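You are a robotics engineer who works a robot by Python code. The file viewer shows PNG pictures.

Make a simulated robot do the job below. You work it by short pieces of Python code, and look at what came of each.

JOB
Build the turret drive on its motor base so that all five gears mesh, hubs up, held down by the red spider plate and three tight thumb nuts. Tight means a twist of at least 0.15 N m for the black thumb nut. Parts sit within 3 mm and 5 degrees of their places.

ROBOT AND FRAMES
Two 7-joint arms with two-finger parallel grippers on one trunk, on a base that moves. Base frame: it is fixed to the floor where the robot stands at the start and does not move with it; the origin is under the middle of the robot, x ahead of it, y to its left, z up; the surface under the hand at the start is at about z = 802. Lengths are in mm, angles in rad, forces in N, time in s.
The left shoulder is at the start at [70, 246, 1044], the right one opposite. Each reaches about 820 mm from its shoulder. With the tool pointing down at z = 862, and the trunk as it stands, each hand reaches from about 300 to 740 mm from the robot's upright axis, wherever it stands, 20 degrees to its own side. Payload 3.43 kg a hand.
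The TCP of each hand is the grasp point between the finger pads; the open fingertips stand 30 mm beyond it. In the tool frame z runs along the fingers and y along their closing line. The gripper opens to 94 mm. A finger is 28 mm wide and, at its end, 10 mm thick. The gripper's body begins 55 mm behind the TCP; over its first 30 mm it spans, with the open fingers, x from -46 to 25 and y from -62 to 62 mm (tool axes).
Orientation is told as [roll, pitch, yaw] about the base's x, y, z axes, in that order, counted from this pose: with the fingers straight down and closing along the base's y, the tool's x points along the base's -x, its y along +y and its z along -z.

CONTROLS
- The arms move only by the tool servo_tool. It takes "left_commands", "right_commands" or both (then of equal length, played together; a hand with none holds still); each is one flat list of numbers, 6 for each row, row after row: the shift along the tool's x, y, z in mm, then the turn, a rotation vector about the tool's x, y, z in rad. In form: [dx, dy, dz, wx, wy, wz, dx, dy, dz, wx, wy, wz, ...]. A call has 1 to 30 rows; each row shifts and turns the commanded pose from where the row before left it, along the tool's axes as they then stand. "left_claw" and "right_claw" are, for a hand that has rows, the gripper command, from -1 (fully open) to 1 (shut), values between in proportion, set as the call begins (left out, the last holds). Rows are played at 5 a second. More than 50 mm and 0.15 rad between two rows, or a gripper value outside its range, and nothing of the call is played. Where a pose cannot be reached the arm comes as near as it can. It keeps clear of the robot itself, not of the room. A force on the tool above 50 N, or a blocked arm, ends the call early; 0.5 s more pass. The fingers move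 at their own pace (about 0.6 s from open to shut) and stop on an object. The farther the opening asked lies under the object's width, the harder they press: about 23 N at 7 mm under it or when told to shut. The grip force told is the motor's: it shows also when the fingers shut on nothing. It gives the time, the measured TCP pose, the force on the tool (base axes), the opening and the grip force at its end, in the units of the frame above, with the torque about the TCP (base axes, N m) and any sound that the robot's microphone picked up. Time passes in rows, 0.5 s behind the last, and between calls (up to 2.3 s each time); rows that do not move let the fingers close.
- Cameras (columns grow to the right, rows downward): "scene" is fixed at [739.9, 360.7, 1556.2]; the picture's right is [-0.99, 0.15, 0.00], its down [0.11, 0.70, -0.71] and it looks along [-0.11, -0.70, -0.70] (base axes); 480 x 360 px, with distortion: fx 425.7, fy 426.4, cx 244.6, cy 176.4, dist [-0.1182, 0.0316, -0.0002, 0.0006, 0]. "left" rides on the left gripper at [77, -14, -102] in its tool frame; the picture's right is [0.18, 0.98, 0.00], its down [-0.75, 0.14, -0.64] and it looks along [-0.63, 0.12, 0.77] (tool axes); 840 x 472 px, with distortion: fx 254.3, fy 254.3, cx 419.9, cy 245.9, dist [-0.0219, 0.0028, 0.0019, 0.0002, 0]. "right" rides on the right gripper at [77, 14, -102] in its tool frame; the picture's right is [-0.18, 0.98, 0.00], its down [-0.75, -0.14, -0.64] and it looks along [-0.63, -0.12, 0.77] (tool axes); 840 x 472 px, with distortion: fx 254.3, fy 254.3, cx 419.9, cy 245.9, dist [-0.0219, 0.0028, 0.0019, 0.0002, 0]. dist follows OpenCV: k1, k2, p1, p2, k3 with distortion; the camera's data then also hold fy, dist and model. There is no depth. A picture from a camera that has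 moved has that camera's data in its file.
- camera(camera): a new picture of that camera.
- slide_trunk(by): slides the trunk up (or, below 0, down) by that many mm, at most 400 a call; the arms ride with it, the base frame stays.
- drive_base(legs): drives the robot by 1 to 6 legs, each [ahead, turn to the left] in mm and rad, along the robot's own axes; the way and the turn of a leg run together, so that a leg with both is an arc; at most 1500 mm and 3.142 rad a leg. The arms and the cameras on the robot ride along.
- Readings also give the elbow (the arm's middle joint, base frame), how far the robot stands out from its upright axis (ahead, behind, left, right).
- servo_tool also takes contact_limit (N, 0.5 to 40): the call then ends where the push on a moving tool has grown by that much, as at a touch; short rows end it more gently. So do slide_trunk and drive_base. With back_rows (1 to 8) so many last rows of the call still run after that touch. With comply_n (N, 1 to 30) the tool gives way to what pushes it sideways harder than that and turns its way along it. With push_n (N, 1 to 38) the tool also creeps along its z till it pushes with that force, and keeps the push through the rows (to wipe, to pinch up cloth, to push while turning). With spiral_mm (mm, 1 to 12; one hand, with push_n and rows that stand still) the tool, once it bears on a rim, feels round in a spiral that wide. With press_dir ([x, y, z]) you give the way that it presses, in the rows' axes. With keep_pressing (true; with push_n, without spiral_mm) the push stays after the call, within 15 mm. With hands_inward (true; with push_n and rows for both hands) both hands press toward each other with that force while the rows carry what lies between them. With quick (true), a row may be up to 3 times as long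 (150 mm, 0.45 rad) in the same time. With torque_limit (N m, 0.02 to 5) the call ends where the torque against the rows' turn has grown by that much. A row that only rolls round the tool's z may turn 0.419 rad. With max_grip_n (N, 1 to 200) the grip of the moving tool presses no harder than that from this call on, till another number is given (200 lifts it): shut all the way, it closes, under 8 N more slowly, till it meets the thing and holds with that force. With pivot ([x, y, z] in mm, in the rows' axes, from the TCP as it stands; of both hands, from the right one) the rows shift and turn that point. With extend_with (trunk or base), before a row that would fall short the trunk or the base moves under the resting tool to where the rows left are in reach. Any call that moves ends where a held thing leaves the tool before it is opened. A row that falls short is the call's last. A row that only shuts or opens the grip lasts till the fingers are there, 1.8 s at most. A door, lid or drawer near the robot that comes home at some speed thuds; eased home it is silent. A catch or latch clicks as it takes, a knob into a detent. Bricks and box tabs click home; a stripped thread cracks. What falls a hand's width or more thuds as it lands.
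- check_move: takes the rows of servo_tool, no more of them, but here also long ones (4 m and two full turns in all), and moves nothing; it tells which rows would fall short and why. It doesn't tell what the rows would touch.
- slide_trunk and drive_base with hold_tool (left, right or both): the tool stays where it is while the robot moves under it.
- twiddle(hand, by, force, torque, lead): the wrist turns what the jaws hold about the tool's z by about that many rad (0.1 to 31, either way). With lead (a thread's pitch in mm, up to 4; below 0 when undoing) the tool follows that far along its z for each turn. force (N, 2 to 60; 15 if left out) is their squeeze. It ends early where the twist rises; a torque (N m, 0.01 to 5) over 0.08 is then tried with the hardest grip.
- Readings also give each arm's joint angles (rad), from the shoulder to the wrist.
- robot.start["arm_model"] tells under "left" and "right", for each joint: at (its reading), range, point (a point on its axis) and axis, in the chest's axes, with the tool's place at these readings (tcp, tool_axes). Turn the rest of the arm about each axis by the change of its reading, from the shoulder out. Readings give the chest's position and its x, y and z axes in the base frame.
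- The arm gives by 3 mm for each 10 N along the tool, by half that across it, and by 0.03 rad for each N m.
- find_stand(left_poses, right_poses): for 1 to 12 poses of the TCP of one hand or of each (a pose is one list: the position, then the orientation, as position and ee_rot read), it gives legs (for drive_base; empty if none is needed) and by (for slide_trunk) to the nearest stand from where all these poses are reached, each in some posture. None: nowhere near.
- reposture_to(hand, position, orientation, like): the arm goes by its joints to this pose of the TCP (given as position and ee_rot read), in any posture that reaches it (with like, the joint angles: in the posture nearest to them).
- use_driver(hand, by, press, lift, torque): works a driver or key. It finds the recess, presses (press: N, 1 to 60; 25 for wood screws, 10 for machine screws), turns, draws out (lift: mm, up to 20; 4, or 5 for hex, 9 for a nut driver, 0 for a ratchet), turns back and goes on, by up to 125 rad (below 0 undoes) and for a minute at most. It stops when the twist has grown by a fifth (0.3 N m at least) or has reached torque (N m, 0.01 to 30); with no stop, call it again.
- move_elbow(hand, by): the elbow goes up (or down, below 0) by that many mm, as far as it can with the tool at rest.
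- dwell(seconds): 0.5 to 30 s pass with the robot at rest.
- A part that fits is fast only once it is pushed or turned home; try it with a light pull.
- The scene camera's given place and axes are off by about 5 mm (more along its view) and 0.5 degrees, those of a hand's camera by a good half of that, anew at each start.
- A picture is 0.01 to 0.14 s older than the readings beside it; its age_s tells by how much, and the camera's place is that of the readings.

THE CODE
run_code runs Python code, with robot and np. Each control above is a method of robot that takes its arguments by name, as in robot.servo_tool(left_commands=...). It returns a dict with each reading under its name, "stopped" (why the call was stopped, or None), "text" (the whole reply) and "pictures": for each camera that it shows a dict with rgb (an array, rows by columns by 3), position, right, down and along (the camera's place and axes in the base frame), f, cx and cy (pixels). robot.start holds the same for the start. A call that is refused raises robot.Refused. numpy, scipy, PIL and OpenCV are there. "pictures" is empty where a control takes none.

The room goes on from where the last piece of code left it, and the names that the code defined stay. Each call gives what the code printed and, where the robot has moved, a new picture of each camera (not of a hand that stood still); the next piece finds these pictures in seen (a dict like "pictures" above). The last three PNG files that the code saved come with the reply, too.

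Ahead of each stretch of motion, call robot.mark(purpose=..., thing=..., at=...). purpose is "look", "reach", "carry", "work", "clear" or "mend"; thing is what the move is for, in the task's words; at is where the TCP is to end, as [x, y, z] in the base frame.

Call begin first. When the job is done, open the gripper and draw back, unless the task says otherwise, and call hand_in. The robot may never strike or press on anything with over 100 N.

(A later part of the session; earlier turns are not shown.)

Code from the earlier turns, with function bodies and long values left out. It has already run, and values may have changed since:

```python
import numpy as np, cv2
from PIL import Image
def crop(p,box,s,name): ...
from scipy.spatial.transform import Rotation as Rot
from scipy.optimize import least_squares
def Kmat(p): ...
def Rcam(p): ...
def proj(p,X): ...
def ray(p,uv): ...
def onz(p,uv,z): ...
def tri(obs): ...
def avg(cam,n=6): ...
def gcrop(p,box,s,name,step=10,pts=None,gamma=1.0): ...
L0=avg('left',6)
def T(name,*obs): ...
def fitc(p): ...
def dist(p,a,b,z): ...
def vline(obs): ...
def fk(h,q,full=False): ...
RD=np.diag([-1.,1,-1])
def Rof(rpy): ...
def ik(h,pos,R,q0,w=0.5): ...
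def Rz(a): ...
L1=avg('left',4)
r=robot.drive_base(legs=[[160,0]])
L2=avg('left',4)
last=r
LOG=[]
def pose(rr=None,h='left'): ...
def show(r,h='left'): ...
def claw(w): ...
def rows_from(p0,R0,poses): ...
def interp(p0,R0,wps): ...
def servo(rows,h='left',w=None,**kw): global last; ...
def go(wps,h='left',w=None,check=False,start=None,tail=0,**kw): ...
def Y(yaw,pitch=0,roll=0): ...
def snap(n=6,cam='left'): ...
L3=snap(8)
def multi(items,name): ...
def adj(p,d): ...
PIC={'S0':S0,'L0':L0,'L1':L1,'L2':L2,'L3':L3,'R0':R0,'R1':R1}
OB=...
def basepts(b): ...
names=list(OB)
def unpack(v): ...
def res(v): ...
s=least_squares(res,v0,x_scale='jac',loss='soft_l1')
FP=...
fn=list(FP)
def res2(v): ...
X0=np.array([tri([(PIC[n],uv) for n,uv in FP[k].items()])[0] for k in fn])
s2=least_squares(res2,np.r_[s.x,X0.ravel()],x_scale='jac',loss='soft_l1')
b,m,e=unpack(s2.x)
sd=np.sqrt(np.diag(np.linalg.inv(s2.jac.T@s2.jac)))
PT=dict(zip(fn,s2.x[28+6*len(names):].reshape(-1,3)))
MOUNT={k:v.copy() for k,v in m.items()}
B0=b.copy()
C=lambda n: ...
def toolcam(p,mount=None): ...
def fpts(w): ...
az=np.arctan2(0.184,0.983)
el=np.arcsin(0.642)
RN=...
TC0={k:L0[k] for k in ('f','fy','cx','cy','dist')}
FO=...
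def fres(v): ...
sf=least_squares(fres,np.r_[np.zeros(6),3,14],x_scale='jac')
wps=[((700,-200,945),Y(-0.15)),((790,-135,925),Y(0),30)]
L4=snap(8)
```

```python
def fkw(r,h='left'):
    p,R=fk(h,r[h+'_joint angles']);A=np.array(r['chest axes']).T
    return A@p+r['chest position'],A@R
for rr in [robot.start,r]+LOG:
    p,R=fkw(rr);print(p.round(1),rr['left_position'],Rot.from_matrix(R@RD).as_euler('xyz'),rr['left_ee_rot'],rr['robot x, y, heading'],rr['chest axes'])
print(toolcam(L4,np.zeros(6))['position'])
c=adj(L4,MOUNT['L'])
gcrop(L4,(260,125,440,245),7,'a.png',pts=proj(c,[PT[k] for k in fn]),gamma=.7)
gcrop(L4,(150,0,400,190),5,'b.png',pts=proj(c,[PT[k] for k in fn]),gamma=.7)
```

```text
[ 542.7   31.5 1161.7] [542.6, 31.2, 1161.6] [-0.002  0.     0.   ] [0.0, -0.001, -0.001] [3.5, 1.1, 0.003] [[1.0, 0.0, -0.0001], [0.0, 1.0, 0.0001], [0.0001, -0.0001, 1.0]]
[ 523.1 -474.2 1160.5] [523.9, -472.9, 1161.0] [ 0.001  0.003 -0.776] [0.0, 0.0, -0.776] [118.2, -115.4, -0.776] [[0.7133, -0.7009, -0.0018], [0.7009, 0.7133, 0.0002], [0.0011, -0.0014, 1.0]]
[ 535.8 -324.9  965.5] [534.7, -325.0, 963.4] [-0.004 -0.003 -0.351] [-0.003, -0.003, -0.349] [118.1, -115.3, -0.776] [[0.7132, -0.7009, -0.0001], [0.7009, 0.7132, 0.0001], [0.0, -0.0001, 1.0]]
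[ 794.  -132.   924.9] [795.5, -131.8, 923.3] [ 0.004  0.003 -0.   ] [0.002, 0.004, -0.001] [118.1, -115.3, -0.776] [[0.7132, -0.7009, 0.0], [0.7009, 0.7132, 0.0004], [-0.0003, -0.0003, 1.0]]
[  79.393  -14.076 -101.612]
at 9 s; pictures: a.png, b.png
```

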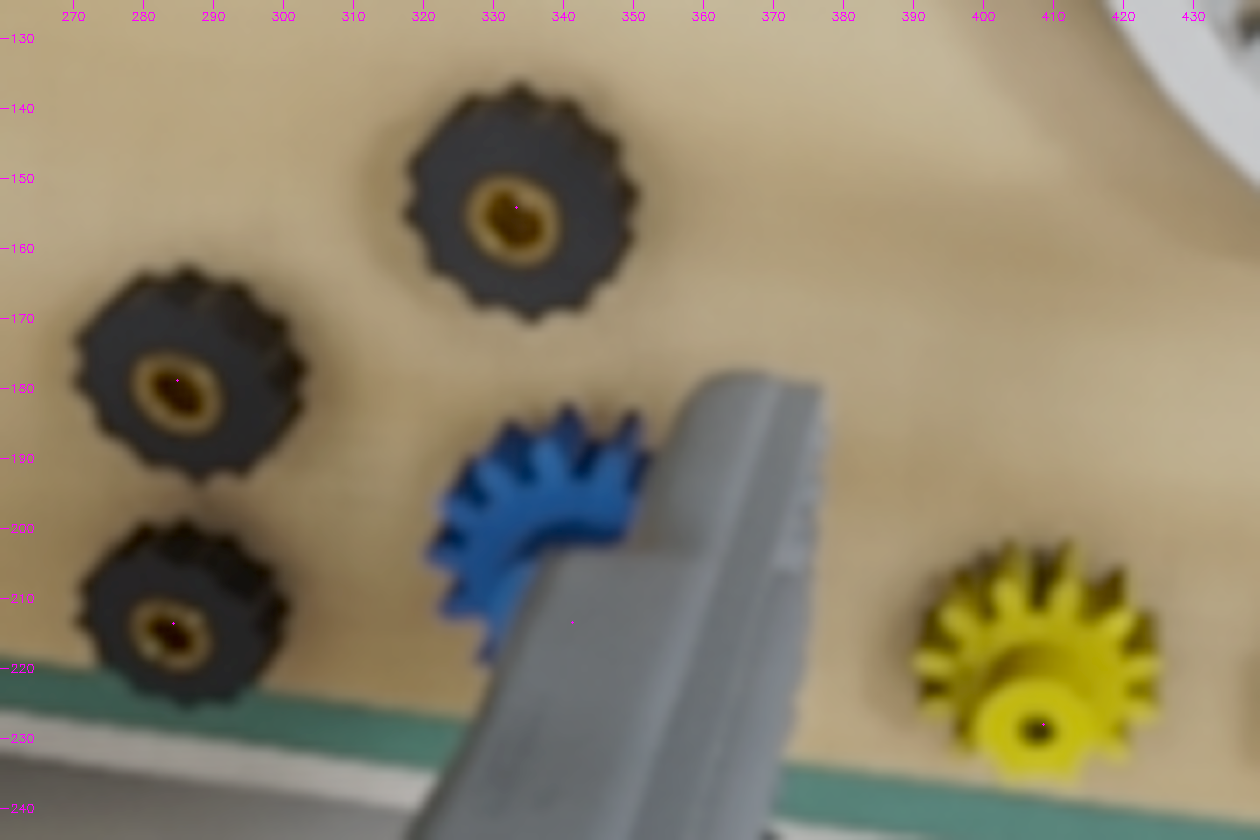

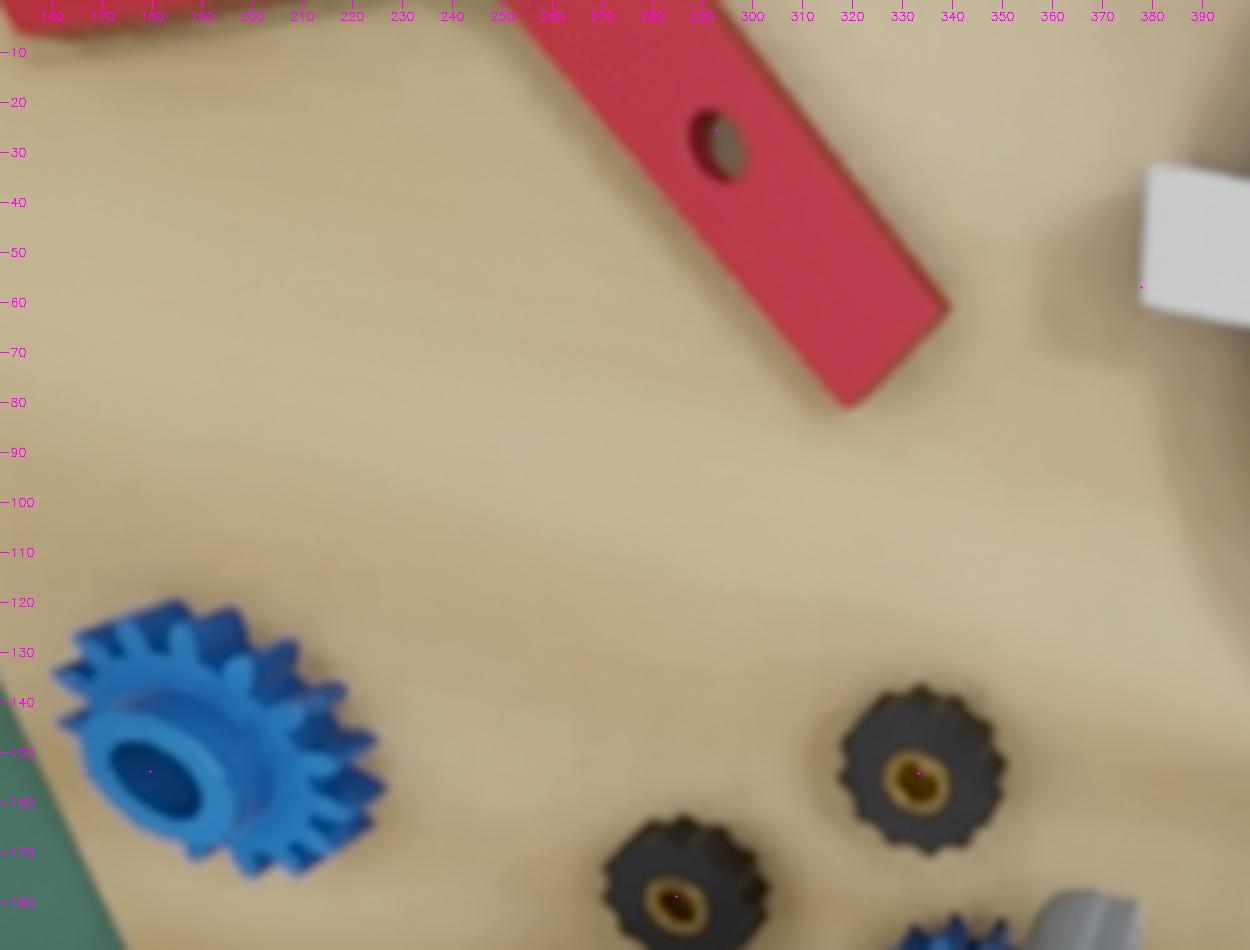

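```python
PIC['L4']=L4;OB['L4']={}
for k,uv in dict(blue1=(180.5,155.5),sun=(407.7,229),nut1=(284.0,215.3),nut2=(284.7,180.6),nut3=(332.9,156.1),h3=(293.2,28.8),l1a=(377.7,60.7),l3a=(512,183.2)).items(): FP[k]['L4']=uv
def bundle(verbose=True):
    global names,fn,MOUNT,B0,PT,EP,TC
    names=list(PIC);fn=list(FP);n0=28+6*len(names)
    def f(v):
        b,m,e=unpack(v[:n0]);o=basepts(b);o.update(zip(fn,v[n0:-1].reshape(-1,3)));r=[]
        for n in names:
            ob=dict(OB.get(n,{}));ob.update({k:FP[k][n] for k in fn if n in FP[k]})
            c=adj(PIC[n],m[n[0]]+e[n]);ks=list(ob)
            r+=list(((proj(c,[o[k] for k in ks])-[ob[k] for k in ks])/0.33).ravel())
            r+=list(e[n]/[.7,.7,.7,.0015,.0015,.0015])
        r+=list(m['S']/[5,5,8,.006,.006,.006])+list(m['L']/[2,2,3,.004,.004,.004])+list(m['R']/[2,2,3,.004,.004,.004])
        c=adj(TC0,m['L'])
        for w,sy,sx,uv,sg in FO: r+=list((proj(c,[sx*14,sy*(w+v[-1])/2,30])[0]-uv)/(sg*2.5))
        return np.array(r)
    X0=np.array([PT[k] if k in PT else tri([(PIC[n],uv) for n,uv in FP[k].items()])[0] for k in fn])
    v0=np.r_[B0,MOUNT['S'],MOUNT['L'],MOUNT['R'],np.zeros(6*len(names)),X0.ravel(),3.5]
    s=least_squares(f,v0,x_scale='jac',loss='soft_l1');B0,MOUNT,EP=unpack(s.x)
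    PT=dict(zip(fn,s.x[n0:-1].reshape(-1,3)));TC=adj(TC0,MOUNT['L'])
    if verbose:
        print('base',B0,'\nmount',MOUNT['L'],TC['position'],'cost',s.cost,'gap',s.x[-1])
        print({k:v.round(1).tolist() for k,v in PT.items()});print({k:v.round(3).tolist() for k,v in EP.items() if k[0]=='L'})
def CW(n): return adj(PIC[n],MOUNT[n[0]]+EP[n])
def toolof(c):
    R=Rcam(c).T@Rcam(TC);return c['position']-R@TC['position'],R
def rpy(R): return Rot.from_matrix(R@RD).as_euler('xyz')
bundle()
p,R=toolof(CW('L4'));print(p,rpy(R),last['left_position'])
tgt=np.r_[PT['sun'][:2]-[3,0],PT['sun'][2]+30+14]
robot.mark(purpose='reach',thing='yellow sun gear',at=tgt.round().tolist())
go([(tgt,Y(0),20)],start=(p,R),w=28,tail=1)
L5=snap(8)
gcrop(L5,(330,120,510,240),7,'a.png',gamma=.8)
print(tgt,toolof(adj(L5,MOUNT['L']))[0])
```

```text
base [ 498.046 -311.942  861.831   -0.096   54.917   33.778    0.43    21.332   36.804   17.725] 
mount [ 2.094 -2.633  2.993 -0.001 -0.    -0.002] [ 77.781 -12.359 -98.015] cost 66.59595566846579 gap 2.672272003561817
{'blue1': [815.6, -308.2, 832.7], 'blue2': [848.5, -188.6, 832.0], 'blue3': [849.1, -72.5, 832.0], 'sun': [853.2, -128.3, 832.1], 'nut1': [864.8, -243.0, 822.9], 'nut2': [828.4, -237.2, 823.3], 'nut3': [800.1, -196.6, 823.2], 'h1': [669.2, -236.7, 819.0], 'h2': [711.9, -277.1, 818.9], 'h3': [725.2, -220.0, 819.0], 'bc3': [878.6, -15.7, 810.7], 'l1a': [731.2, -166.1, 832.1], 'l3a': [792.8, -52.2, 831.8], 'l2a': [650.5, -55.4, 831.4]}
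{'L0': [-0.35, 0.346, 0.038, 0.001, -0.001, -0.0], 'L1': [-0.811, -0.726, 0.3, -0.001, -0.001, -0.0], 'L2': [0.186, 0.561, -0.218, -0.0, 0.002, 0.0], 'L3': [0.075, 0.14, 0.883, -0.001, -0.001, 0.0], 'L4': [0.583, -0.016, -0.454, 0.0, 0.001, 0.0]}
[ 793.103 -130.733  923.366] [ 0.004  0.003 -0.001] [795.5, -131.8, 923.3]
t 10.9 pos [849.1, -129.7, 876.0] rot [0.002, 0.002, -0.003] F [0.6, 0.0, 0.3] T [0.05, -0.02, 0.04] w 28.2 g 0.1 stop None
   | left joints allow a turn about the tool's z of: [4.363, -2.618]
[ 850.236 -128.318  876.087] [ 850.05  -130.279  875.042]
at 11 s; pictures: scene, left, a.png
```

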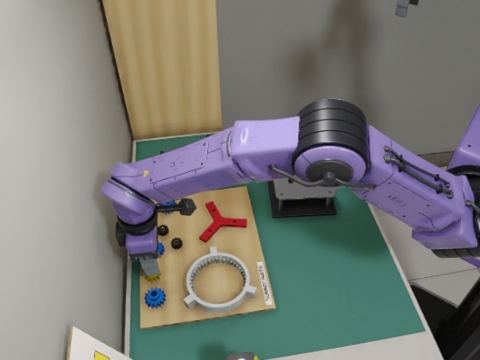

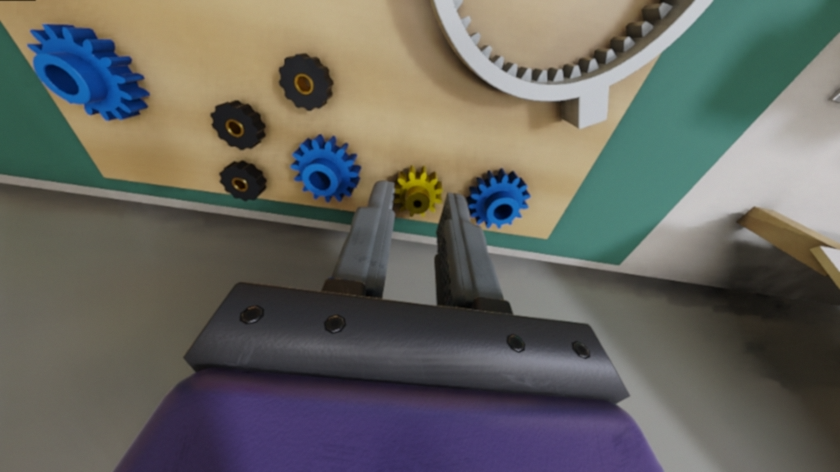

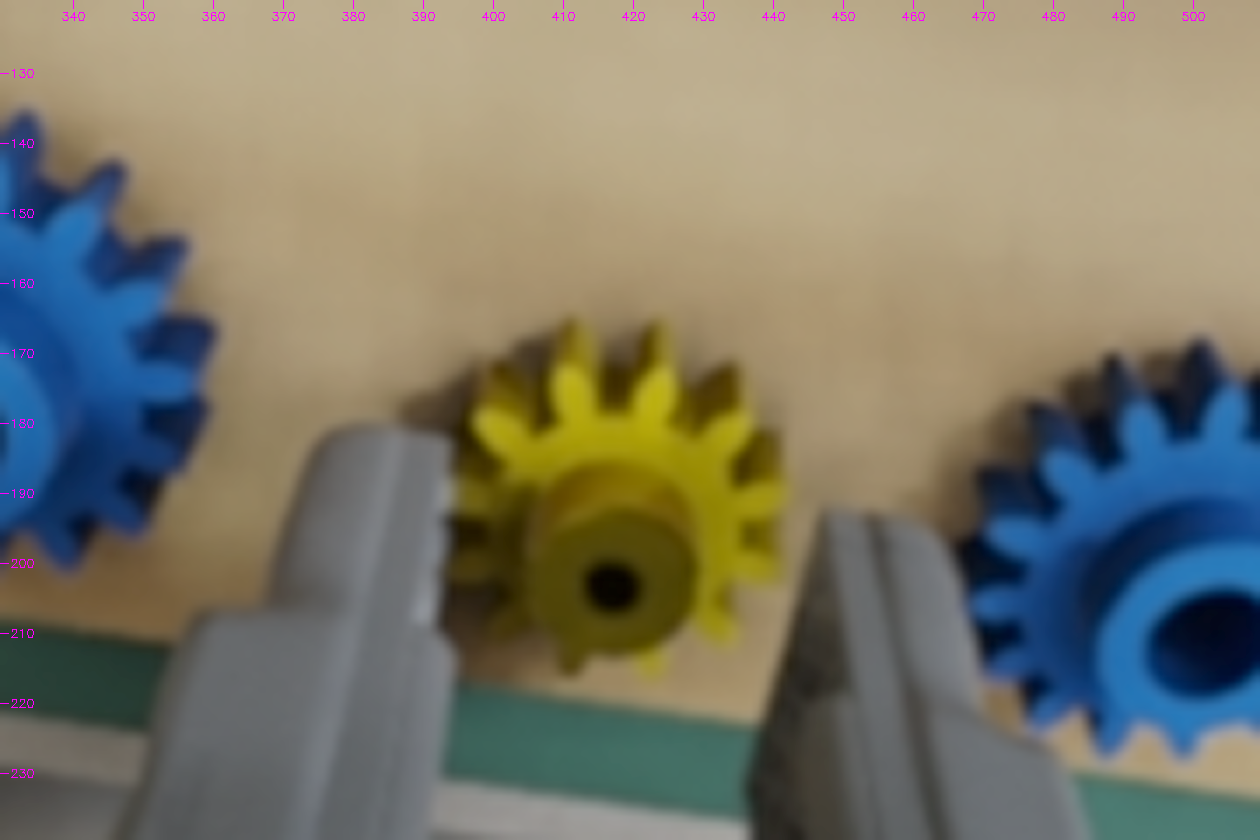

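```python
from scipy.ndimage import map_coordinates, gaussian_filter
def samp(c,X,order=3):
    uv=proj(c,X);im=c['rgb'].astype(np.float32)
    return np.stack([map_coordinates(im[:,:,k],[uv[:,1],uv[:,0]],order=order,mode='nearest') for k in range(3)],1)
def rect(c,ctr,half,ppm,gamma=1.,circles=(),pts=(),lines=()):
    "top view: picture up = +x, left = +y"
    n=int(2*half*ppm);g=(np.arange(n)+.5)/ppm-half
    XX,YY=np.meshgrid(ctr[0]-g,ctr[1]-g,indexing='ij')
    uv=proj(c,np.c_[XX.ravel(),YY.ravel(),np.full(n*n,ctr[2])]).astype(np.float32)
    im=cv2.remap(c['rgb'],uv[:,0].reshape(n,n),uv[:,1].reshape(n,n),cv2.INTER_CUBIC)
    im=np.ascontiguousarray((255*(im/255.)**gamma).astype(np.uint8))
    P=lambda x,y:(int(round(((ctr[1]-y+half)*ppm-.5)*16)),int(round(((ctr[0]-x+half)*ppm-.5)*16)))
    for x,y,r_ in circles: cv2.circle(im,P(x,y),int(r_*ppm*16),(255,0,255),1,cv2.LINE_AA,4)
    for x,y in pts: cv2.circle(im,P(x,y),24,(255,0,0),-1,cv2.LINE_AA,4)
    for l in lines: cv2.polylines(im,[np.array([P(a[0],a[1]) for a in l],np.int32)],True,(255,0,0),1,cv2.LINE_AA,4)
    return im
def save(ims,name):
    H=max(i.shape[0] for i in ims)
    Image.fromarray(np.concatenate([np.pad(i,((0,H-i.shape[0]),(0,4),(0,0))) for i in ims],1)).save(name)
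def circfit(c,ctr,r0,sign=0,win=1.5,wt=(1,1,1),arc=(0,2*np.pi),it=3,n=72,fixr=False):
    ctr=np.array(ctr,float);th=np.linspace(arc[0],arc[1],n,endpoint=False)
    for _ in range(it):
        rr=r0+np.arange(-win,win+.01,.1)
        X=np.stack([ctr[0]+np.outer(np.cos(th),rr),ctr[1]+np.outer(np.sin(th),rr),np.full((n,len(rr)),ctr[2])],-1)
        I=samp(c,X.reshape(-1,3)).reshape(n,len(rr),3)
        G=np.gradient(I,axis=1);g=sign*(G@np.array(wt,float)) if sign else np.linalg.norm(G,axis=2)
        k=g.argmax(1);P=X[np.arange(n),k,:2]
        s=least_squares(lambda v:np.linalg.norm(P-v[:2],axis=1)-(r0 if fixr else v[2]),np.r_[ctr[:2],r0],loss='cauchy',f_scale=.15)
        ctr[:2]=s.x[:2];r0=r0 if fixr else s.x[2]
    return ctr,r0,np.median(abs(s.fun))
L5=snap(20)
c=adj(L5,MOUNT['L']);PIC['L5']=L5
for k,r0,wt in (('sun',2.6,(1,1,0)),('blue1',6.2,(0,1,1)),('blue2',6.2,(0,1,1)),('blue3',6.2,(0,1,1)),('nut1',3,(1,1,0)),('nut2',3,(1,1,0)),('nut3',3,(1,1,0))):
    g0=PT[k]+(onz(c,(417,203.4),PT['sun'][2])-PT['sun'])
    ctr,rr,er=circfit(c,g0,r0,1,wt=wt);print(k,ctr,rr,er);FP[k]['L5']=tuple(proj(c,ctr)[0])
bundle();c=CW('L5')
sun=onz(c,FP['sun']['L5'],PT['sun'][2])
print('hub',circfit(c,sun,8,0,1.2),circfit(c,PT['blue2'],10,0,1.2))
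save([rect(c,sun,10,30,.6),rect(c,sun-[0,0,11],20,15,.8,circles=[(*sun[:2],17.5)])],'a.png')
save([rect(c,PT[k]-[0,0,11],25,9,.8,circles=[(*PT[k][:2],21.25)]) for k in ('blue3','blue2','blue1')],'b.png')
print(toolof(c)[0],rpy(toolof(c)[1]),sun)
```

```text
sun [ 854.19  -129.111  832.087] 2.5791884771744034 0.0044526351938163344
blue1 [ 817.048 -307.902  832.696] 6.077498698392814 0.09665763029128183
blue2 [ 849.25  -189.285  831.995] 6.084525362563355 0.08392349633662688
blue3 [849.915 -73.168 831.97 ] 5.977404790743806 0.010256801303501817
nut1 [ 865.892 -243.551  822.927] 3.049155944882754 0.09970599691490123
nut2 [ 829.729 -237.422  823.306] 3.1563944497473333 0.1019997772559158
nut3 [ 801.209 -197.118  823.205] 3.2950264495756594 0.09645116460741154
base [ 498.466 -312.114  861.03    -0.096   54.971   33.815    0.429   21.355   36.841   17.732] 
mount [ 2.158 -2.754  3.48  -0.001 -0.001 -0.001] [ 77.577 -12.256 -97.563] cost 69.17935060825604 gap 2.3828281320069764
{'blue1': [816.7, -308.7, 831.5], 'blue2': [849.1, -189.1, 831.3], 'blue3': [849.9, -72.6, 831.2], 'sun': [854.1, -128.6, 831.3], 'nut1': [865.6, -243.4, 822.3], 'nut2': [829.4, -237.5, 822.4], 'nut3': [800.8, -196.9, 822.5], 'h1': [669.9, -236.9, 818.1], 'h2': [712.6, -277.4, 818.0], 'h3': [726.0, -220.2, 818.1], 'bc3': [879.6, -15.8, 809.8], 'l1a': [732.0, -166.2, 831.3], 'l3a': [793.6, -52.3, 831.0], 'l2a': [651.2, -55.4, 830.6]}
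{'L0': [-0.355, 0.449, 0.141, 0.001, -0.001, -0.001], 'L1': [-0.782, -0.744, 0.254, -0.001, -0.001, -0.0], 'L2': [0.096, 0.699, -0.254, -0.0, 0.002, 0.0], 'L3': [-0.036, 0.147, 1.077, -0.001, -0.001, 0.0], 'L4': [0.213, 0.136, 0.03, 0.0, 0.001, 0.0], 'L5': [0.521, -0.216, -0.551, 0.0, -0.001, 0.001]}
hub (array([ 853.793, -128.885,  831.345]), np.float64(7.954447794039547), np.float64(0.10903577547818699)) (array([ 848.883, -188.933,  831.329]), np.float64(10.5261143228959), np.float64(0.0974820798390752))
[ 849.415 -129.936  875.295] [ 0.002  0.003 -0.001] [ 854.113 -128.679  831.345]
at 11 s; pictures: a.png, b.png
```

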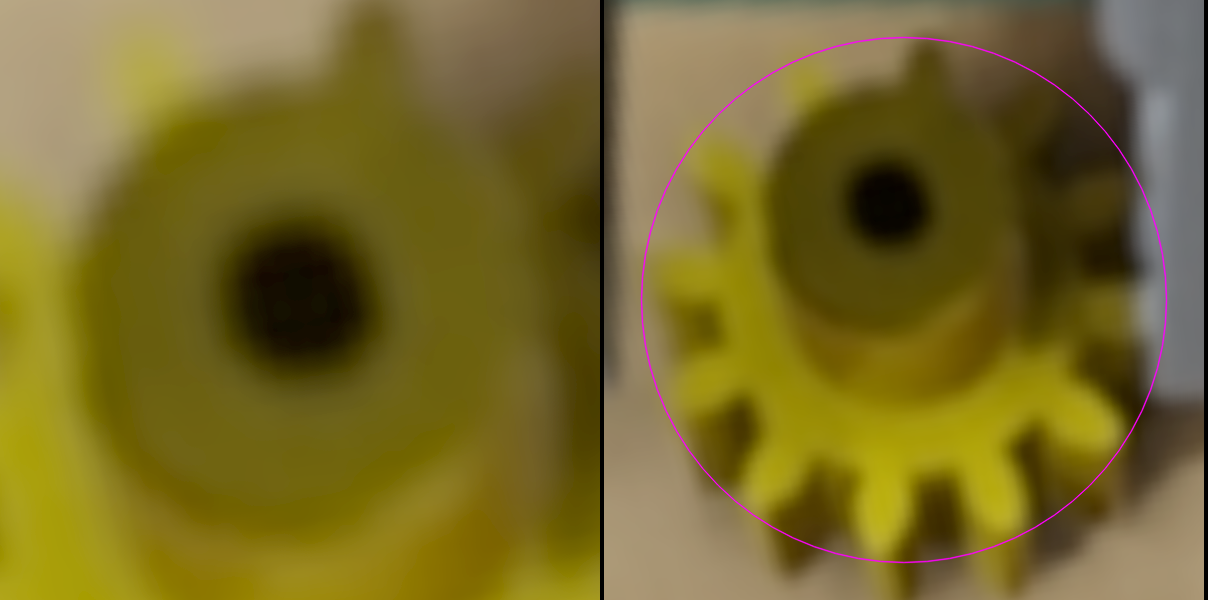

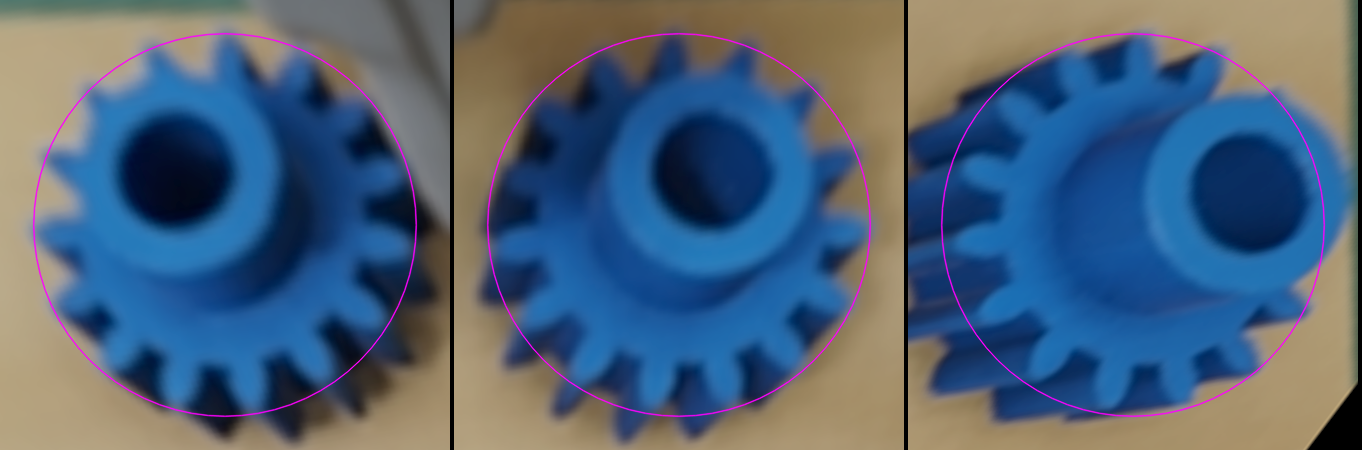

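```python
p,R=toolof(c)
xy=[853.9,-128.8]
robot.mark(purpose='reach',thing='yellow sun gear',at=[854,-129,852])
go([(xy+[864],Y(0),6),(xy+[855],Y(0),4.5),(xy+[846],Y(0),.75)],start=(p,R),w=20,contact_limit=2.5)
L6=snap(12)
print(toolof(adj(L6,MOUNT['L']))[0])
gcrop(L6,(370,160,470,260),10,'a.png',gamma=.7)
```

```text
t 13.8 pos [854.8, -130.4, 852.2] rot [0.002, -0.007, -0.002] F [0.1, -0.3, 1.7] T [-0.02, -0.02, -0.01] w 20.1 g 0.2 stop stopped in row 12 (left hand): the force on the tool changed by as much as was asked; the commanded pose now lies on the row's line, as far along as the tool got
   | left joints allow a turn about the tool's z of: [4.363, -2.618]
   | stopped in row 12 (left hand): the force on the tool changed by as much as was asked; the commanded pose now lies on the row's line, as far along as the tool got
[ 854.41  -128.598  852.357]
at 14 s; pictures: scene, left, a.png
```

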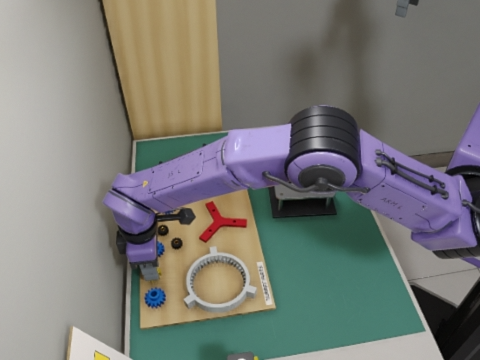

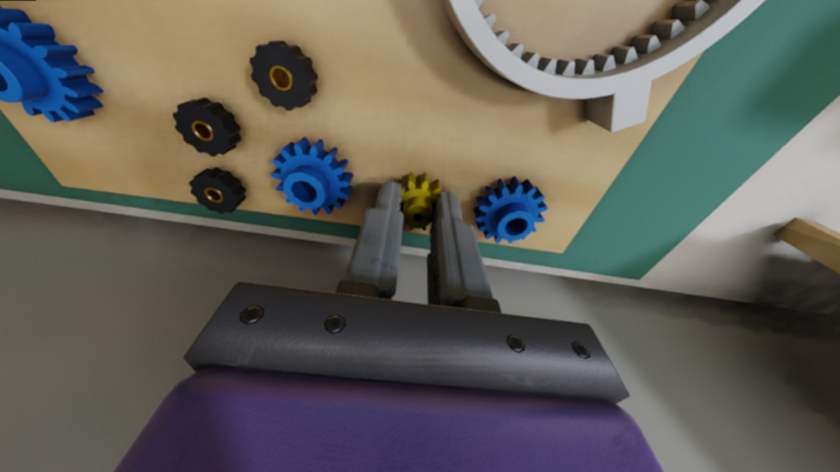

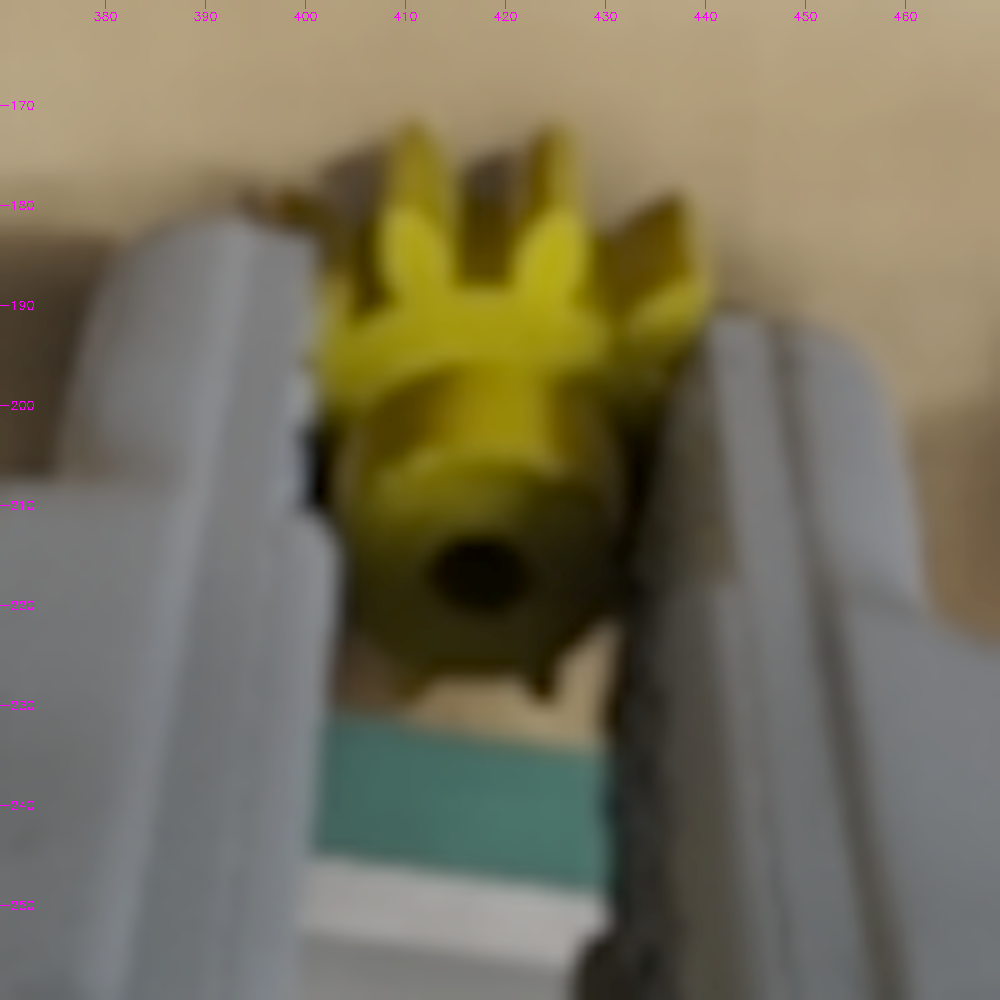

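```python
def addparts(n,keys):
    c=adj(PIC[n],MOUNT['L'])
    for k in keys:
        r0,wt={'s':(2.6,(1,1,0)),'b':(6.1,(0,1,1)),'n':(3.1,(1,1,0))}[k[0]]
        ctr,rr,er=circfit(c,PT[k],r0,1,wt=wt,it=4);print(k,ctr,round(rr,2),round(er,2));FP[k][n]=tuple(proj(c,ctr)[0])
PIC['L6']=L6;addparts('L6',['sun','blue2','blue3','nut1','nut2','nut3'])
robot.mark(purpose='reach',thing='yellow sun gear',at=[854,-129,853])
servo([0,0,-.5,0,0,0]+[0]*12,w=0)
L7=snap(12)
gcrop(L7,(370,160,470,260),10,'a.png',gamma=.6)
```

```text
sun [ 854.513 -127.816  831.345] 2.69 0.1
blue2 [ 849.692 -188.669  831.329] 6.18 0.1
blue3 [850.463 -71.161 831.213] 6.09 0.1
nut1 [ 866.389 -243.401  822.325] 3.1 0.11
nut2 [ 829.967 -237.255  822.414] 3.26 0.11
nut3 [ 801.143 -196.514  822.481] 3.45 0.1
t 14.8 pos [854.9, -129.7, 852.9] rot [0.002, -0.007, -0.002] F [0.2, -0.1, -0.3] T [0.03, -0.01, -0.02] w 14.5 g 22.9 stop None
   | left_mean force: [0.37, 0.57, 0.13]
   | right_mean force: [0.08, 0.1, 0.04]
   | left joints allow a turn about the tool's z of: [4.363, -2.618]
at 15 s; pictures: scene, left, a.png
```

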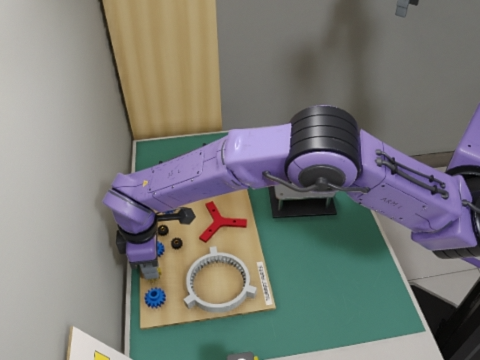

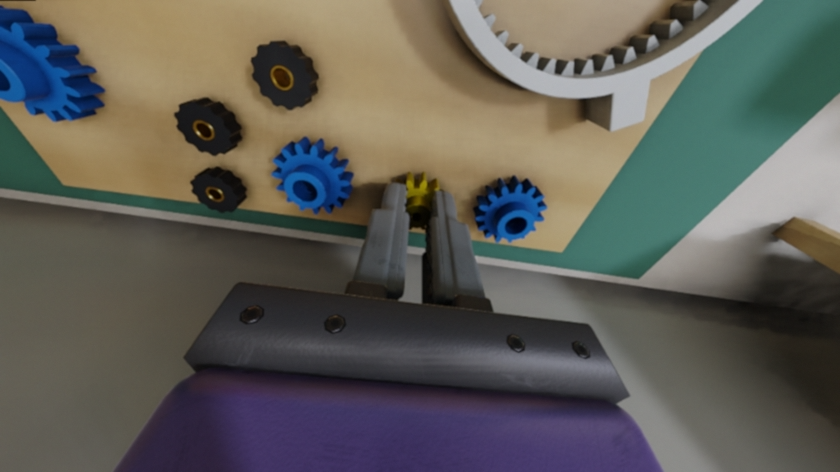

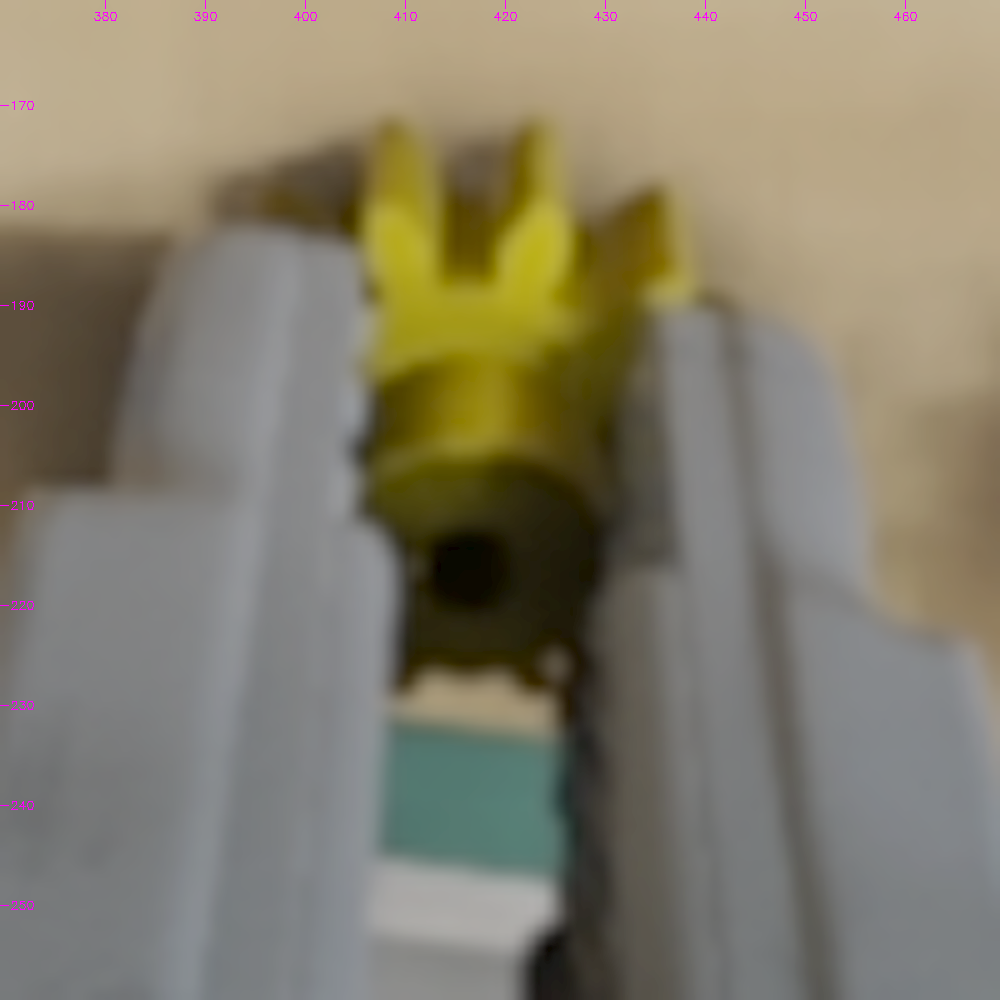

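```python
bundle()
def radial(c,ctr,r0,wt,n=24):
    th=np.arange(n)*2*np.pi/n;rr=np.arange(0.5,2*r0,.05)
    X=np.stack([ctr[0]+np.outer(np.cos(th),rr),ctr[1]+np.outer(np.sin(th),rr),np.full((n,len(rr)),ctr[2])],-1)
    I=samp(c,X.reshape(-1,3)).reshape(n,len(rr),3)@np.array(wt,float)
    out=[]
    for a in I:
        h=(a[:8].mean()+a[-15:].mean())/2;out.append(rr[np.argmax(a>h)])
    out=np.array(out);F=np.fft.rfft(out)/n*2
    return out.round(2),[(k,round(abs(F[k]),3),round(np.degrees(-np.angle(F[k])/k))) for k in (1,2,3,4)]
ims=[]
for n in ('L4','L5','L6'):
    c=CW(n);ctr=onz(c,FP['sun'][n],PT['sun'][2]);print(n,radial(c,ctr,2.6,(1,1,0)));im=rect(c,ctr,5,40)[:,:,1].astype(float);im=(im-im.min())/(np.percentile(im,70)-im.min());ims.append(cv2.applyColorMap((np.clip(im,0,1)*255).astype(np.uint8),cv2.COLORMAP_JET))
save(ims,'b.png')
p,R=pose()
wps=[((850,-133,885),Y(0),20),((780,-170,945),Y(0)),((560,-280,965),Y(-.3)),((499,-312,950),Y(-.4),25)]
go(wps,check=True)
robot.mark(purpose='carry',thing='yellow sun gear',at=[499,-312,950])
go(wps,tail=1)
print(last['left_joint angles'])
L8=snap(16)
gcrop(L8,(320,60,520,240),6,'a.png',gamma=.7)
```

```text
base [ 498.467 -311.977  861.306   -0.096   54.962   33.814    0.43    21.345   36.819   17.707] 
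mount [ 2.104 -2.762  3.254 -0.002 -0.    -0.001] [ 77.715 -12.337 -97.732] cost 70.60175184312914 gap 2.5157092041172295
{'blue1': [816.6, -308.4, 831.9], 'blue2': [848.9, -188.8, 831.9], 'blue3': [849.7, -72.3, 831.8], 'sun': [853.9, -128.4, 831.8], 'nut1': [865.4, -243.1, 822.9], 'nut2': [829.3, -237.2, 822.8], 'nut3': [800.7, -196.6, 823.0], 'h1': [669.8, -236.7, 818.5], 'h2': [712.6, -277.1, 818.4], 'h3': [725.9, -220.0, 818.5], 'bc3': [879.3, -15.6, 810.4], 'l1a': [731.9, -166.0, 831.8], 'l3a': [793.4, -52.1, 831.5], 'l2a': [651.1, -55.3, 831.1]}
{'L0': [-0.32, 0.471, 0.068, 0.0, -0.001, -0.001], 'L1': [-0.789, -0.729, 0.249, -0.001, -0.001, -0.001], 'L2': [0.125, 0.698, -0.227, -0.0, 0.002, 0.0], 'L3': [0.063, 0.241, 1.06, -0.001, -0.0, 0.0], 'L4': [0.395, 0.253, -0.096, -0.0, 0.001, 0.0], 'L5': [0.759, -0.073, -0.779, 0.0, -0.0, 0.0], 'L6': [-0.401, -0.447, 0.26, 0.0, -0.0, 0.0]}
L4 (array([2.3 , 2.3 , 2.25, 2.2 , 2.25, 2.25, 2.25, 2.25, 2.2 , 2.25, 2.3 , 2.3 , 2.35, 2.3 , 2.35, 2.35, 2.35, 2.3 , 2.25, 2.25, 2.25, 2.25, 2.25,
       2.3 ]), [(1, np.float64(0.037), -136), (2, np.float64(0.034), 18), (3, np.float64(0.015), -13), (4, np.float64(0.015), -12)])
L5 (array([2.8 , 2.8 , 2.8 , 2.8 , 2.75, 2.65, 2.6 , 2.55, 2.65, 2.65, 2.7 , 2.7 , 2.7 , 2.75, 2.8 , 2.8 , 2.8 , 2.75, 2.6 , 2.55, 2.55, 2.6 , 2.65,
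       2.8 ]), [(1, np.float64(0.005), -5), (2, np.float64(0.114), 25), (3, np.float64(0.04), 5), (4, np.float64(0.031), -32)])
L6 (array([2.65, 2.7 , 2.85, 2.8 , 2.75, 2.75, 2.75, 2.6 , 2.6 , 2.7 , 2.7 , 2.85, 2.95, 3.  , 3.05, 3.  , 2.9 , 2.8 , 2.85, 2.8 , 2.65, 2.65, 2.6 ,
       2.65]), [(1, np.float64(0.118), -150), (2, np.float64(0.128), 38), (3, np.float64(0.04), 60), (4, np.float64(0.019), 18)])
15 every row is in reach
t 18.4 pos [500.6, -311.7, 950.2] rot [-0.004, 0.002, -0.396] F [0.9, -0.1, 0.6] T [-0.02, 0.03, 0.01] w 14.5 g 22.5 stop None
   | left joints allow a turn about the tool's z of: [5.934, -1.92]
[2.951, -0.014, 0.346, 2.053, 0.225, -1.059, 1.045]
at 18 s; pictures: scene, left, b.png, a.png
```

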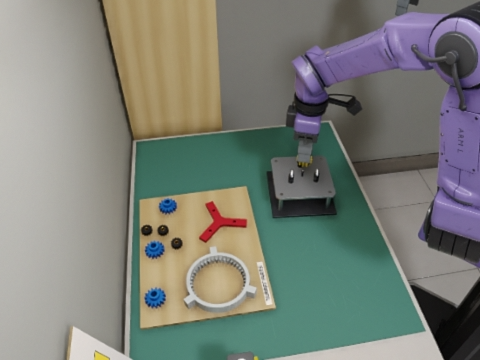

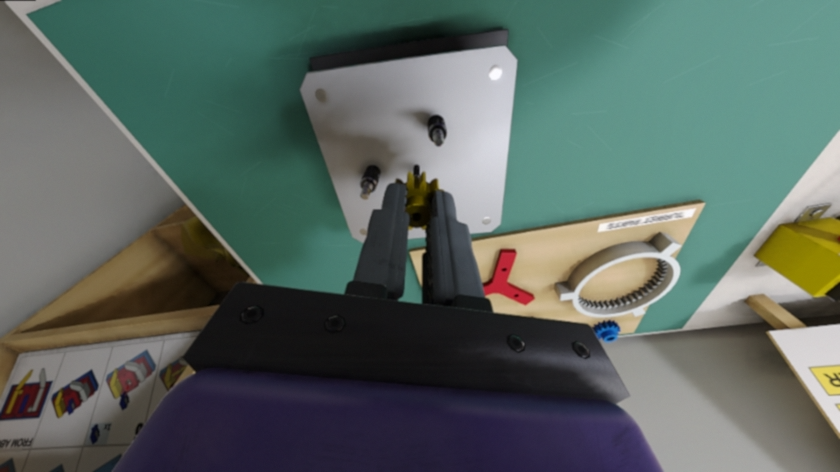

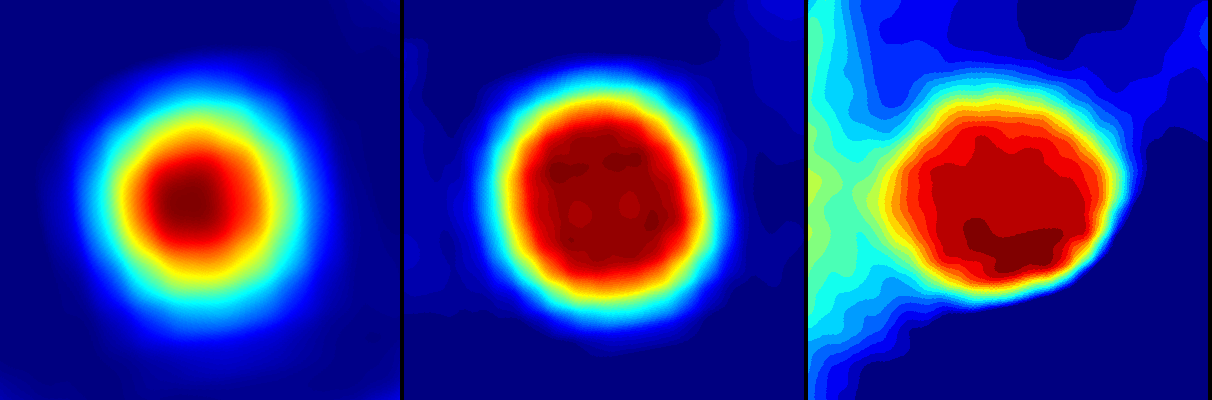

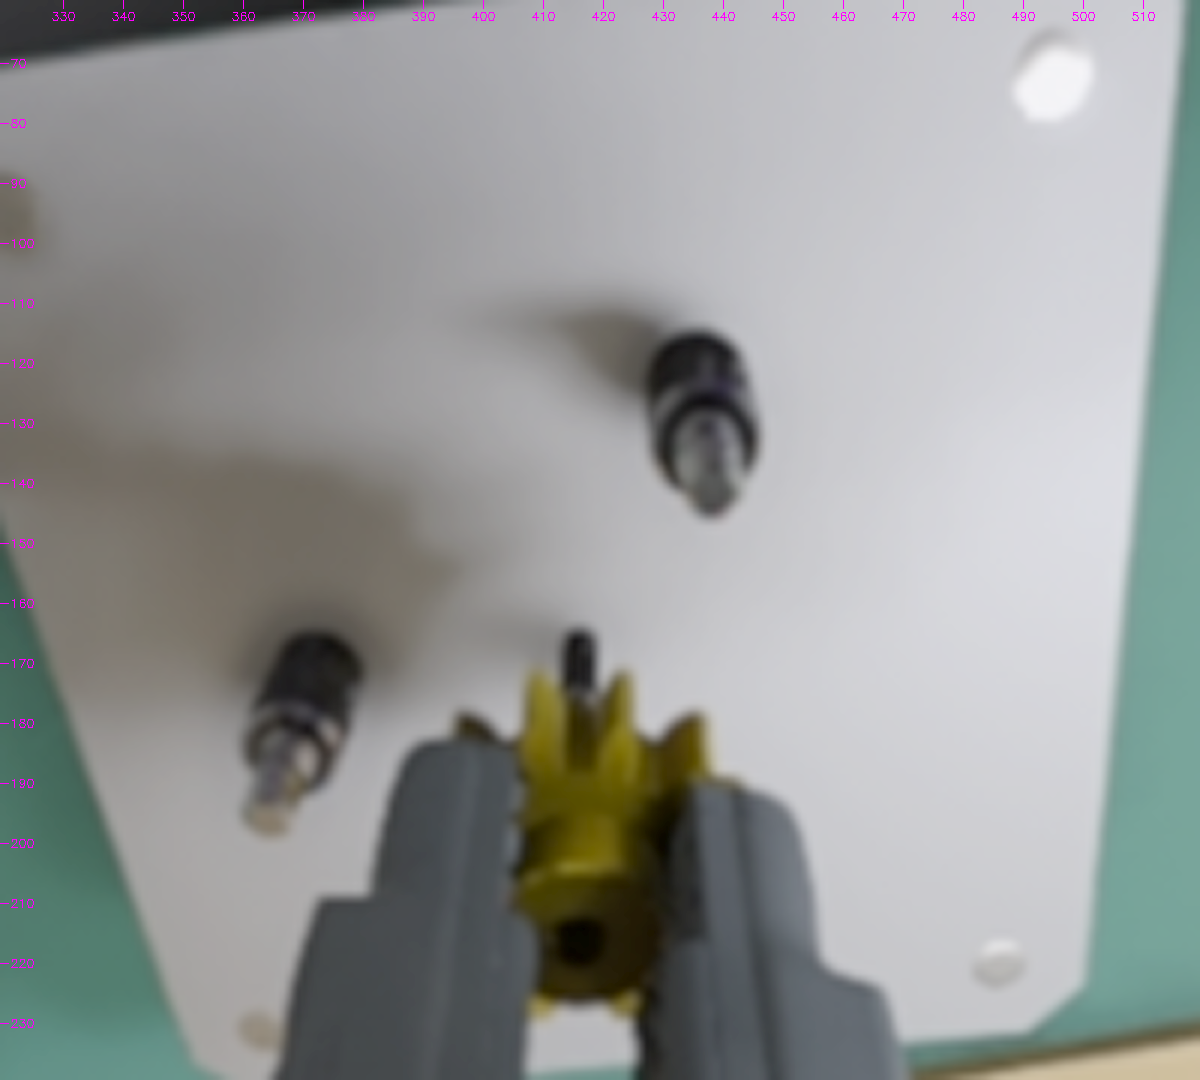

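```python
def lum(p):
    if 'lum' not in p: p['lum']=p['rgb'].astype(np.float32)@np.array([.5,.2,.3],np.float32)
    return p['lum']
def edges(img,uv,nrm,sign,win=3,thr=3):
    t=np.arange(-win,win+.01,.1);Q=uv[:,None,:]+nrm[:,None,:]*t[None,:,None]
    I=map_coordinates(img,[Q[...,1],Q[...,0]],order=3,mode='nearest');G=np.gradient(I,axis=1)*10
    G=G*sign if sign else abs(G)
    k=G.argmax(1);i=np.arange(len(k));E=Q[i,k]
    ok=(k>1)&(k<len(t)-2)&(G[i,k]>thr)&(E[:,0]>2)&(E[:,1]>2)&(E[:,0]<img.shape[1]-3)&(E[:,1]<img.shape[0]-3)
    return E,ok
def handmask(w,extra=()):
    M=np.zeros((472,840),np.uint8)
    cv2.fillPoly(M,[np.array([(236,279),(593,319),(632,398),(670,472),(110,472),(180,356)],np.int32)],1)
    for s_ in(-1,1):
        for (t0,t1,z0,z1,hx) in((0,12,30,10,15),(-1,18,14,-50,16),(-1,22,-35,-60,18)):
            X=[[x,s_*(w/2+t),z] for x in(-hx,hx) for t in(t0,t1) for z in(z0,z1)]
            cv2.fillConvexPoly(M,cv2.convexHull(proj(TC,X).astype(np.int32)),1)
    for X in extra: cv2.fillConvexPoly(M,cv2.convexHull(proj(TC,X).astype(np.int32)),1)
    return cv2.dilate(M,np.ones((7,7),np.uint8))
def cyl(c,r,z0,z1,n=24):
    th=np.arange(n)*2*np.pi/n;return np.array([[c[0]+r*np.cos(t),c[1]+r*np.sin(t),z] for t in th for z in(z0,z1)])
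def unmasked(M,E):
    if M is None: return np.ones(len(E),bool)
    return M[np.clip(E[:,1].round().astype(int),0,M.shape[0]-1),np.clip(E[:,0].round().astype(int),0,M.shape[1]-1)]==0
def plate_edges(p,c,b,M,win=3,a=65):
    out=[]
    for k in range(4):
        n=Rz(b[3]+k*np.pi/2)[:,0];t=Rz(b[3]+k*np.pi/2)[:,1]
        X=b[:3]+a*n+np.linspace(-55,55,23)[:,None]*t
        uv=proj(c,X);d=proj(c,X+t)-uv;nr=np.c_[d[:,1],-d[:,0]];nr/=np.linalg.norm(nr,axis=1,keepdims=True)
        sc=((proj(c,X+n)-uv)*nr).sum(1);nr*=np.sign(sc)[:,None]
        E,ok=edges(lum(p),uv,nr,-1,win);ok&=unmasked(M,E);out.append((k,E[ok],abs(sc[ok])))
    return out
def cyl_edges(p,c,ctr,r,z0,z1,M,zmax,win=2,sign=1,img=None):
    h=cv2.convexHull(proj(c,cyl(ctr,r,z0,z1,90)).astype(np.float32))[:,0].astype(float);h=np.r_[h,h[:1]]
    s=np.r_[0,np.cumsum(np.linalg.norm(np.diff(h,axis=0),axis=1))];ss=np.arange(.3,s[-1]-.3,1.5)
    f=lambda ss:np.c_[np.interp(ss,s,h[:,0]),np.interp(ss,s,h[:,1])]
    uv=f(ss);d=f(ss+.3)-f(ss-.3);nr=np.c_[d[:,1],-d[:,0]];nr/=np.linalg.norm(nr,axis=1,keepdims=True);nr*=np.sign(((uv-h.mean(0))*nr).sum(1))[:,None]
    E,ok=edges(lum(p) if img is None else img,uv,nr,sign,win,6);ok&=unmasked(M,E)&(cyl_d(c,uv,ctr,z0,z1)[1]<zmax)
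    return E[ok]
def cyl_d(c,E,ctr,z0,z1):
    A=np.atleast_2d(onz(c,E,z0))[:,:2]-ctr[:2];B=np.atleast_2d(onz(c,E,z1))[:,:2]-ctr[:2];D=B-A
    t=np.clip(-(A*D).sum(1)/(D*D).sum(1),0,1);return np.linalg.norm(A+t[:,None]*D,axis=1),t
GEO=dict(a=65.,rp=5.9,ph=np.pi/6,Rp=33.75)
def post(b,k,g=GEO): return np.r_[b[0]+g['Rp']*np.cos(b[3]+g['ph']+k*2*np.pi/3),b[1]+g['Rp']*np.sin(b[3]+g['ph']+k*2*np.pi/3),b[2]]
def base_obs(p,c,b,M,win,posts=(0,1,2)):
    return plate_edges(p,c,b,M,win),[(k,cyl_edges(p,c,post(b,k),GEO['rp'],b[2],b[2]+19,M,.9,min(win,2.5))) for k in posts]
def base_res(c,b,ob,g=GEO):
    r=[]
    for k,E,sc in ob[0]:
        if len(E)>1: r+=list(((onz(c,E,b[2])-b[:3])@Rz(b[3]+k*np.pi/2)[:,0]-g['a'])*sc/.25)
    for k,E in ob[1]:
        if len(E)>1: r+=list((cyl_d(c,E,post(b,k,g),b[2],b[2]+19)[0]-g['rp'])*c['f']/np.linalg.norm(c['position']-b[:3])/.3)
    return np.array(r)
def locate(p,M=None,posts=(0,1,2),cam='L',quiet=False):
    d=np.zeros(6)
    for win,ps in((5,()),(2.5,posts),(1.5,posts)):
        ob=base_obs(p,adj(p,MOUNT[cam]+d),B0,M,win,ps)
        s=least_squares(lambda d:np.r_[base_res(adj(p,MOUNT[cam]+d),B0,ob),d/[1.5,1.5,1.5,.002,.002,.002]],d,x_scale=[1,1,1,.003,.003,.003],loss='cauchy',f_scale=1.5);d=s.x
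    if not quiet: print('locate',d,'n',[len(o[1]) for o in ob[0]+ob[1]],'med',np.median(abs(s.fun)).round(2))
    return adj(p,MOUNT[cam]+d),ob,d
SUNM=[cyl([0,0],18,20,41)]
cams={}
for n,p,M in(('L0',L0,handmask(93.7)),('L1',L1,handmask(93.7)),('L2',L2,handmask(93.7)),('L3',L3,handmask(59.9)),('L8',L8,handmask(14.5,SUNM))):
    cams[n]=(p,)+locate(p,M)
def f(v):
    g=dict(a=v[0],rp=v[1],ph=v[2],Rp=33.75);r=[]
    for i,n in enumerate(cams):
        p,c,ob,d=cams[n];d=v[3+6*i:9+6*i];r+=list(base_res(adj(p,MOUNT['L']+d),B0,ob,g))+list(d/[1.5,1.5,1.5,.002,.002,.002])
    return np.array(r)
s=least_squares(f,np.r_[65,5.9,np.pi/6,np.concatenate([cams[n][3] for n in cams])],x_scale='jac',loss='cauchy',f_scale=1.5);print(s.x[:3],s.x[3:].reshape(-1,6),np.median(abs(s.fun)))
p,c,ob,d=cams['L8']
gcrop(L8,(290,20,530,250),5,'a.png',pts=np.concatenate([o[1] for o in ob[0]+ob[1]]))
print(toolof(c)[0],rpy(toolof(c)[1]))
```

```text
locate [-15.376  -8.07   14.296   0.01    0.      0.   ] n [23, 17, 0, 10, 16, 0, 15] med 0.41
locate [ 3.421 -7.793 19.507  0.     0.001 -0.001] n [23, 23, 23, 23, 15, 6, 7] med 0.35
locate [  6.57  -12.202  13.357   0.001   0.      0.   ] n [23, 5, 0, 18, 16, 0, 5] med 0.29
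locate [ 0.722 -3.544  8.283 -0.001 -0.001 -0.004] n [20, 22, 0, 19, 28, 10, 16] med 0.66
locate [-5.318 -3.042  8.246  0.001  0.024  0.017] n [0, 23, 23, 22, 0, 6, 26] med 0.56
[67.723  5.602  0.524] [[-1.525 -0.007 -0.101  0.001  0.001 -0.001]
 [ 0.112 -1.458  4.035  0.     0.    -0.002]
 [ 1.89  -1.246  1.306 -0.     0.     0.   ]
 [ 0.728  0.425  1.249 -0.    -0.002 -0.003]
 [ 0.885 -1.15   0.601 -0.     0.001 -0.002]] 0.359284261264586
[ 502.279 -315.066  942.033] [ 0.025  0.008 -0.393]
at 18 s; pictures: a.png
```

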